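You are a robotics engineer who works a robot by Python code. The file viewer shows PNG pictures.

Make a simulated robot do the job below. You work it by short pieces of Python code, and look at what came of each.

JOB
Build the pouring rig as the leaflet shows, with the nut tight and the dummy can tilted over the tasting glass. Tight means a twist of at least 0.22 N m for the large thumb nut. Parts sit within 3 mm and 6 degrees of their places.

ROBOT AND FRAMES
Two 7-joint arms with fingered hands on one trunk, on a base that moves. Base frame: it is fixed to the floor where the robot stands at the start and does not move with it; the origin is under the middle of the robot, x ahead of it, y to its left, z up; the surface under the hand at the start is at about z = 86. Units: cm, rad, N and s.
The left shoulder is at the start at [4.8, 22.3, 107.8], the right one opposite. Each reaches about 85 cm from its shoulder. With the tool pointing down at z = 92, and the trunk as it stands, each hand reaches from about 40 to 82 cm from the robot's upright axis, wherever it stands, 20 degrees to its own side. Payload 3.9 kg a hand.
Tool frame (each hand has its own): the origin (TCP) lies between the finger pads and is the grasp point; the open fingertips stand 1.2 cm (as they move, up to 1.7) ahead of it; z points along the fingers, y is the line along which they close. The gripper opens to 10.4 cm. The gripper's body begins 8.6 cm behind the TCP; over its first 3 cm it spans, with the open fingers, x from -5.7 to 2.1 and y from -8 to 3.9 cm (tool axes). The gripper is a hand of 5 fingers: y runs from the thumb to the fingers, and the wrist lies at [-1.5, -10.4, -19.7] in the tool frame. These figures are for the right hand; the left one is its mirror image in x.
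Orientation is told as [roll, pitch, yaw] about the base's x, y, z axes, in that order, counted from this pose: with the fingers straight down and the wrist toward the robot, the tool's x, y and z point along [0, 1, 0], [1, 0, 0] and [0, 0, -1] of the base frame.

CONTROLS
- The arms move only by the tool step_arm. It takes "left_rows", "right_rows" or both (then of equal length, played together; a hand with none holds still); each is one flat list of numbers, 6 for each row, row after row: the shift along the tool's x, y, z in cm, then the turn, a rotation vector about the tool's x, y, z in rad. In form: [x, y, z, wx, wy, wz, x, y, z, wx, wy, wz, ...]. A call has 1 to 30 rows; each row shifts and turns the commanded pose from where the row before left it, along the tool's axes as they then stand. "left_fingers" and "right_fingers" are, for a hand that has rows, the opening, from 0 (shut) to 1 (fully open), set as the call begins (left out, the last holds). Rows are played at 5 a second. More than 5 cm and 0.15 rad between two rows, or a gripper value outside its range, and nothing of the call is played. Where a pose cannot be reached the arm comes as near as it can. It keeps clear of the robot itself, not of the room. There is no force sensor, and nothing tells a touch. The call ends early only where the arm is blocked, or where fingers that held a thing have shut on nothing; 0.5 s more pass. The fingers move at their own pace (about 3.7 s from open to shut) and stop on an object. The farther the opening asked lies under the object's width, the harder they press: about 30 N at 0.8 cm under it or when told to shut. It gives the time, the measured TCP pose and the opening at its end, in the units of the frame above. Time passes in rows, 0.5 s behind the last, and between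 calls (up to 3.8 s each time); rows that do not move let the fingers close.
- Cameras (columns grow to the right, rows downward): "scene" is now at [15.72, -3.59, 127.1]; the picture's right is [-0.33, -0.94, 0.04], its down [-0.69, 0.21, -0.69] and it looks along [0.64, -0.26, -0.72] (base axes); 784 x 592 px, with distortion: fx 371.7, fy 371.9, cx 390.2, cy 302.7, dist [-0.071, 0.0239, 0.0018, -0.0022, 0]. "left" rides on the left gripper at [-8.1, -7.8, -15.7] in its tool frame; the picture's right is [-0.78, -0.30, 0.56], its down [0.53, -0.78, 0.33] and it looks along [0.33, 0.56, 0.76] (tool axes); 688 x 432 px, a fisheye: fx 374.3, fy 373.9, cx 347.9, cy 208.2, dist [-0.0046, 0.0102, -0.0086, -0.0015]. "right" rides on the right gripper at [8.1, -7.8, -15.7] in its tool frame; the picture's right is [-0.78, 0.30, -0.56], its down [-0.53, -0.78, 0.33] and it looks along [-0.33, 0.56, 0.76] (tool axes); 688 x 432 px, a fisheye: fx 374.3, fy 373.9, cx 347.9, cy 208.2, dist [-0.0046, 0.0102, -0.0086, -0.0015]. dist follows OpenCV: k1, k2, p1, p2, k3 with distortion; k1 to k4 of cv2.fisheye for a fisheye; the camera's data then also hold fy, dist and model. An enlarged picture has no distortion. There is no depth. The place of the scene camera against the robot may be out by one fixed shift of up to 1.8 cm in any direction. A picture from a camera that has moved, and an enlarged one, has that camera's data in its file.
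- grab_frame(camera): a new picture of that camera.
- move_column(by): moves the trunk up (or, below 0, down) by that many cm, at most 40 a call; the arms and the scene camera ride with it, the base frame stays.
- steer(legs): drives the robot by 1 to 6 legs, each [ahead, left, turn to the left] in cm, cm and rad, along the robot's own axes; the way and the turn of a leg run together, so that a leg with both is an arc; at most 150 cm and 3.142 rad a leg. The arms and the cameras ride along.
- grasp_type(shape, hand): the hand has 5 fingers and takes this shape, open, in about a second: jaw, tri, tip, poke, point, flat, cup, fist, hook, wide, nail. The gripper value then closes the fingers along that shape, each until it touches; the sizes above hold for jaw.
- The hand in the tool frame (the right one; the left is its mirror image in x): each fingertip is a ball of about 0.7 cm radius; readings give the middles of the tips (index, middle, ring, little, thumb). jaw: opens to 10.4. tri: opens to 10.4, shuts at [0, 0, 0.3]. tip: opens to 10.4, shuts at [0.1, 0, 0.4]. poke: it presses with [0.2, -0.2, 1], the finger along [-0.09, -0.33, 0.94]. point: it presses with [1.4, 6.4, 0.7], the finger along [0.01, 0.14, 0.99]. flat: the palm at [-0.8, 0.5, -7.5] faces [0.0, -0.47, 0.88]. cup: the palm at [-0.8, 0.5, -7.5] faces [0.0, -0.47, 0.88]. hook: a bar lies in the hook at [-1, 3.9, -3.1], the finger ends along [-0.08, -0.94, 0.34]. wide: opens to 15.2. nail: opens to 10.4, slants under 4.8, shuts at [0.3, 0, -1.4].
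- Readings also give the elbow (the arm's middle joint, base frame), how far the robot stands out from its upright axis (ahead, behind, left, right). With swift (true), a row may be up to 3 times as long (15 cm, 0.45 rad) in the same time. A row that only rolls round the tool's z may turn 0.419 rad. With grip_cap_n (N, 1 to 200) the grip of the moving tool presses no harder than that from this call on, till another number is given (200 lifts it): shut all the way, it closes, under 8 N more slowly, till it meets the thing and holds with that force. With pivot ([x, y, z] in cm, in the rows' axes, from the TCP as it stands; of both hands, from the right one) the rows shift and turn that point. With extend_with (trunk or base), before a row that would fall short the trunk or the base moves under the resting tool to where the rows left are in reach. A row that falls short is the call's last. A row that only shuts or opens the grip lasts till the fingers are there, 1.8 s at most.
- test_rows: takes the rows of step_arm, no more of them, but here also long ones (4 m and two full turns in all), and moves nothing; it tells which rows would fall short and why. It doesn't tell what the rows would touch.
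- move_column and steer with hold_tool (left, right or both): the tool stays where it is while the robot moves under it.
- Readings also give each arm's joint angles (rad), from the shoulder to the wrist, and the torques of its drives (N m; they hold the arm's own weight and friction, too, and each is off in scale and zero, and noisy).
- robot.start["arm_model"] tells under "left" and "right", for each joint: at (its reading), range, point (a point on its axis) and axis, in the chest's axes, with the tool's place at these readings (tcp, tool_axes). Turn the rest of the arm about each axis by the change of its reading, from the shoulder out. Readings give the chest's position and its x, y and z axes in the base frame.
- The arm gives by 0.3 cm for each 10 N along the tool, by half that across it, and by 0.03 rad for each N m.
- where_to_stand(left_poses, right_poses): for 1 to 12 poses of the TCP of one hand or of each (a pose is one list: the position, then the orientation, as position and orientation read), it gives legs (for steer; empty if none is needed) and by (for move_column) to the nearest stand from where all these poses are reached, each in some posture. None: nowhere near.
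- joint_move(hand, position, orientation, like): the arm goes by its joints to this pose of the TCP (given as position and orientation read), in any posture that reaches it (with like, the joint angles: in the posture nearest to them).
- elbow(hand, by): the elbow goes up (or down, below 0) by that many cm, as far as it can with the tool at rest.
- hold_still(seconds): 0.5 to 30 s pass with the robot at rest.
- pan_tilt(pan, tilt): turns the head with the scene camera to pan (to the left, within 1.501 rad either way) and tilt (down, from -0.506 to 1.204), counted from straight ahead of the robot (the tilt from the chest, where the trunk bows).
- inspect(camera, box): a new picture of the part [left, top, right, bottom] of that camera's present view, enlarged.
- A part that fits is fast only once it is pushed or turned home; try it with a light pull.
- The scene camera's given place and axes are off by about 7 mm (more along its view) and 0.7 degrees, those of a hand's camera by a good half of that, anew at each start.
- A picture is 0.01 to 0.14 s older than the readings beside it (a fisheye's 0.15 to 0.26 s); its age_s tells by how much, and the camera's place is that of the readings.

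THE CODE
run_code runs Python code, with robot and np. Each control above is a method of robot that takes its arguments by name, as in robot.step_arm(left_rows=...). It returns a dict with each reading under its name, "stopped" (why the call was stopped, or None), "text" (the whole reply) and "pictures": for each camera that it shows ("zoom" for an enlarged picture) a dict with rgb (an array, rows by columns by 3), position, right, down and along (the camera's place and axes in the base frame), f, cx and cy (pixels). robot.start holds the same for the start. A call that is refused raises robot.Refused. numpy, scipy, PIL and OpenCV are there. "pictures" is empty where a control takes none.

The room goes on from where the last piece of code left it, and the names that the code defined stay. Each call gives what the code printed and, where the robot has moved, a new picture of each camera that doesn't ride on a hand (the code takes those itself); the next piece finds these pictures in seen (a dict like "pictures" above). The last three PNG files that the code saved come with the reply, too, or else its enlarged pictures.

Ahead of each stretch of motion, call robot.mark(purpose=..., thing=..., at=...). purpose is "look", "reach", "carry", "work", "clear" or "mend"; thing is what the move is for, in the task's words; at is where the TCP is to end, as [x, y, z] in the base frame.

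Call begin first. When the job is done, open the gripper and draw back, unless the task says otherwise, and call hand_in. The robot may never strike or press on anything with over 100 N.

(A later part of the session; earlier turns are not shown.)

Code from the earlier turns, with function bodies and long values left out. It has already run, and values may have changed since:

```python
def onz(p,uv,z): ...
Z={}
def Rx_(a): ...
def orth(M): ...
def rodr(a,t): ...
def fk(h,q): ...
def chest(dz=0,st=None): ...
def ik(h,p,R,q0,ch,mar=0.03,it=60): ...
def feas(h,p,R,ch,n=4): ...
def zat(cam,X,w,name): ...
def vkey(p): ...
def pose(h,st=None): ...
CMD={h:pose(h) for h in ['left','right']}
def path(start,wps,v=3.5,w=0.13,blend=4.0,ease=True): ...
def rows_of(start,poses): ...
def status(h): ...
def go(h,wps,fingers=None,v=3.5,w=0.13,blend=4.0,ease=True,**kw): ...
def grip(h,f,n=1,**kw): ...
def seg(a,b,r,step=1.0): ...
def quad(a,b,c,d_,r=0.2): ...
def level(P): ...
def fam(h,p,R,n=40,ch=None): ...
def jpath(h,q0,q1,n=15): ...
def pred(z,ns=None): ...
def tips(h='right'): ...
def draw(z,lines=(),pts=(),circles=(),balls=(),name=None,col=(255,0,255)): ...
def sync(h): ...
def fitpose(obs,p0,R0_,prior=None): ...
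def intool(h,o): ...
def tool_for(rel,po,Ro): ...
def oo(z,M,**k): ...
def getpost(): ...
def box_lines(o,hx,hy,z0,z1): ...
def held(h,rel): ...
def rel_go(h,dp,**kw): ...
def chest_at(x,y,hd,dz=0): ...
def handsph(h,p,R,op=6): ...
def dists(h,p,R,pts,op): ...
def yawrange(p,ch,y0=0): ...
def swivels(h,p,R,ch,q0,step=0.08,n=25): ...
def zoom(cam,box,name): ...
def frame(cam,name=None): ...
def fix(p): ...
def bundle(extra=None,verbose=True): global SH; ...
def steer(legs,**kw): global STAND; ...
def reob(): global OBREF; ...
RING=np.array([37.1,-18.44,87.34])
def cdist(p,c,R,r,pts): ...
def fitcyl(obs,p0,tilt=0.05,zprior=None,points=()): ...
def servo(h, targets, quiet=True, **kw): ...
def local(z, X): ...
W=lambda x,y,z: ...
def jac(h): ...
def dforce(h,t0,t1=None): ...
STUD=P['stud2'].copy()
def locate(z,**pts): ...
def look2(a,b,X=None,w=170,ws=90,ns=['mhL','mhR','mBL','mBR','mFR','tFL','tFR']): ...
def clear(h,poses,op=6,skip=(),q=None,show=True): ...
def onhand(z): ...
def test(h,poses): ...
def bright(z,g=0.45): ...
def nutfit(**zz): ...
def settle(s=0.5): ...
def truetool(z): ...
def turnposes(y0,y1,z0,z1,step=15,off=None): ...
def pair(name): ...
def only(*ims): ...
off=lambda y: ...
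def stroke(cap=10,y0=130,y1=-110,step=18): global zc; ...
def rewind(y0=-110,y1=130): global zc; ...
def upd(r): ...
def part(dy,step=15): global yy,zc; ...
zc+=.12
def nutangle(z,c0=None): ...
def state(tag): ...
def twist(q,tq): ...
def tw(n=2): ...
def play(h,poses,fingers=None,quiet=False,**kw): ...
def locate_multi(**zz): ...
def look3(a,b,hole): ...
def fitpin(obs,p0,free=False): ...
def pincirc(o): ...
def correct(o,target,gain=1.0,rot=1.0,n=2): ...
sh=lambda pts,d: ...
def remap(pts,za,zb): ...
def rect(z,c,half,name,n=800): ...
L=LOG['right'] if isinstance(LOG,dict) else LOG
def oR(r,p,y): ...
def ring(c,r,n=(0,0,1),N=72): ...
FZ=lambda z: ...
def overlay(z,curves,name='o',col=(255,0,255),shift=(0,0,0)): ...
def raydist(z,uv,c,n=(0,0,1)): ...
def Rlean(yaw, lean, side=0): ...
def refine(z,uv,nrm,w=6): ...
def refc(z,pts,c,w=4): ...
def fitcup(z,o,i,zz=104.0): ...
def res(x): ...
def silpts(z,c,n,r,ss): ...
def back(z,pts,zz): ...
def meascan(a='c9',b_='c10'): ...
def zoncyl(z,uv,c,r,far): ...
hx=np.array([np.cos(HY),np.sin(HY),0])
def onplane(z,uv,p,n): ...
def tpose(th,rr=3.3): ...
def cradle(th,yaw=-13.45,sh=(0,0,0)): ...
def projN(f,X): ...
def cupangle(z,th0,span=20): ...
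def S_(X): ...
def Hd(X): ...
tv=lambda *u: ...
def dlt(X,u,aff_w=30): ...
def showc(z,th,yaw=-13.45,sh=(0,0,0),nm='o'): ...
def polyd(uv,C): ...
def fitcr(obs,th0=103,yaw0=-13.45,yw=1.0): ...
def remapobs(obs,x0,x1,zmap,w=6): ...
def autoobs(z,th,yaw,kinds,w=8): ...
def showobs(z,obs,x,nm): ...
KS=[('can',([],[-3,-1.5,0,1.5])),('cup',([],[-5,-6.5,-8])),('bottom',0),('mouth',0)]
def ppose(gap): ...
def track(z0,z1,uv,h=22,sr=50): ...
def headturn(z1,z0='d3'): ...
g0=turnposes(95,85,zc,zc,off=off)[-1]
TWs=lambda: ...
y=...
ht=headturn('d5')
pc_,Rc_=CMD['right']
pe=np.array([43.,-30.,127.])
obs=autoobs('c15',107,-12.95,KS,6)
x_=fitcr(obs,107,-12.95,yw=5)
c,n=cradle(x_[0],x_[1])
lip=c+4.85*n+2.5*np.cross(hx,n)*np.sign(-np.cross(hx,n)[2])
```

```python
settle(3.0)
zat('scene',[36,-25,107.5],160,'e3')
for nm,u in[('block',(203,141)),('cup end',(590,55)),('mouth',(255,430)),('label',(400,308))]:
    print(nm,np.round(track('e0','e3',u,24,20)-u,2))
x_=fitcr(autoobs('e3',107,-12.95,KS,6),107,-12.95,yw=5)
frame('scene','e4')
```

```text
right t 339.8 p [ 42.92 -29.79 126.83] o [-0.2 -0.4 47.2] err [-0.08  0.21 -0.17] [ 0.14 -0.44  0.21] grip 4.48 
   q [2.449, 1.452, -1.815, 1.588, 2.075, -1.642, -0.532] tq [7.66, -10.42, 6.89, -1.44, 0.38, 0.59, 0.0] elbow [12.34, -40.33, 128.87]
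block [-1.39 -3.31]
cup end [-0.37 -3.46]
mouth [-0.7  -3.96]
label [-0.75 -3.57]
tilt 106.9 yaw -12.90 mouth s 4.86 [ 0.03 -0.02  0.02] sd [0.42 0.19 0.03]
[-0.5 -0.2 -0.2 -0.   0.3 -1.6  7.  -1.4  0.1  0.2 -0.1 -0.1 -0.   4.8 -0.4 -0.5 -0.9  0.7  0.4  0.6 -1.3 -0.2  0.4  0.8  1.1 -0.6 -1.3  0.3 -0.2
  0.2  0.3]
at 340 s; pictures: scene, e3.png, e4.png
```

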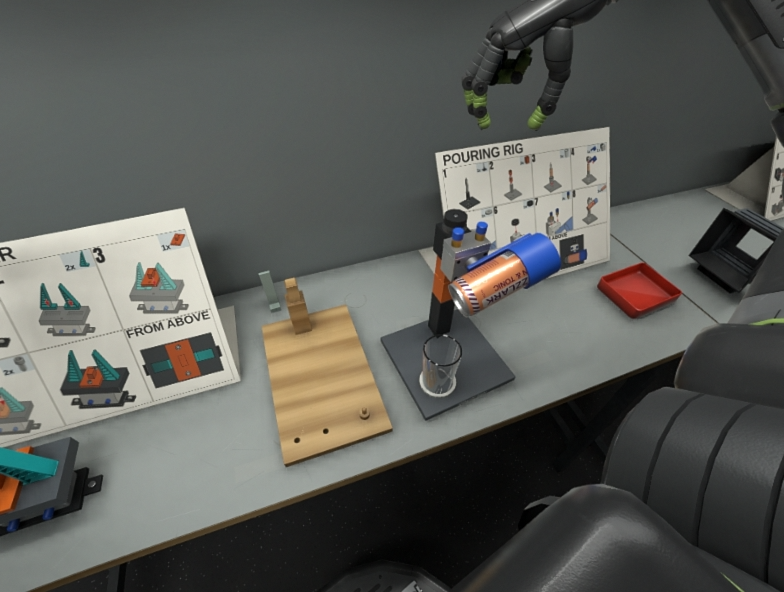

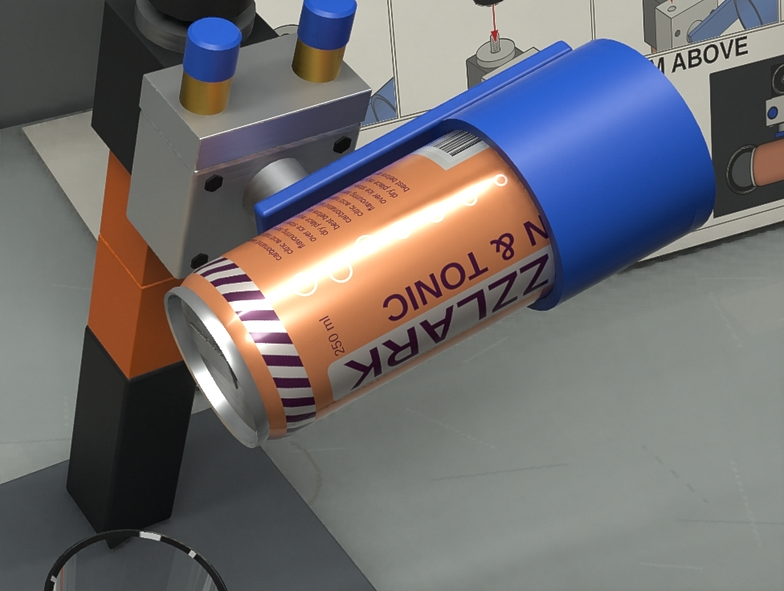

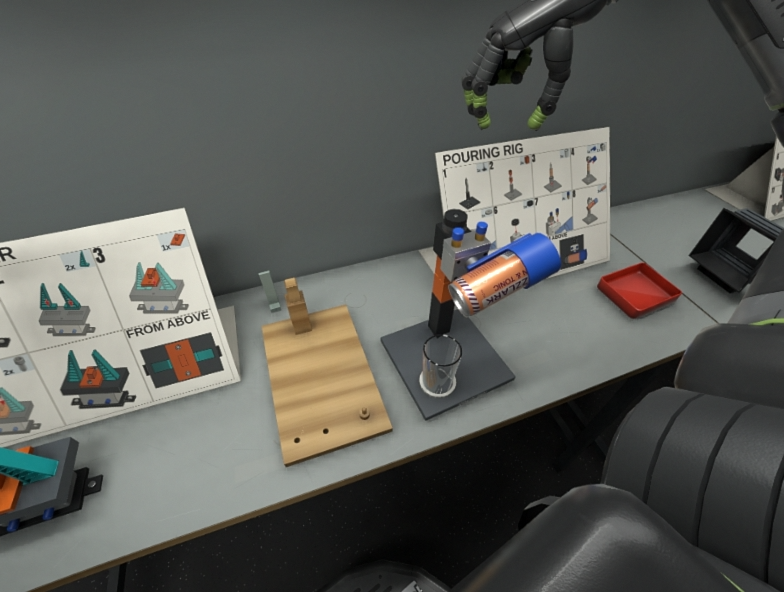

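Request:
hand_in()

```text
Handed in.
```

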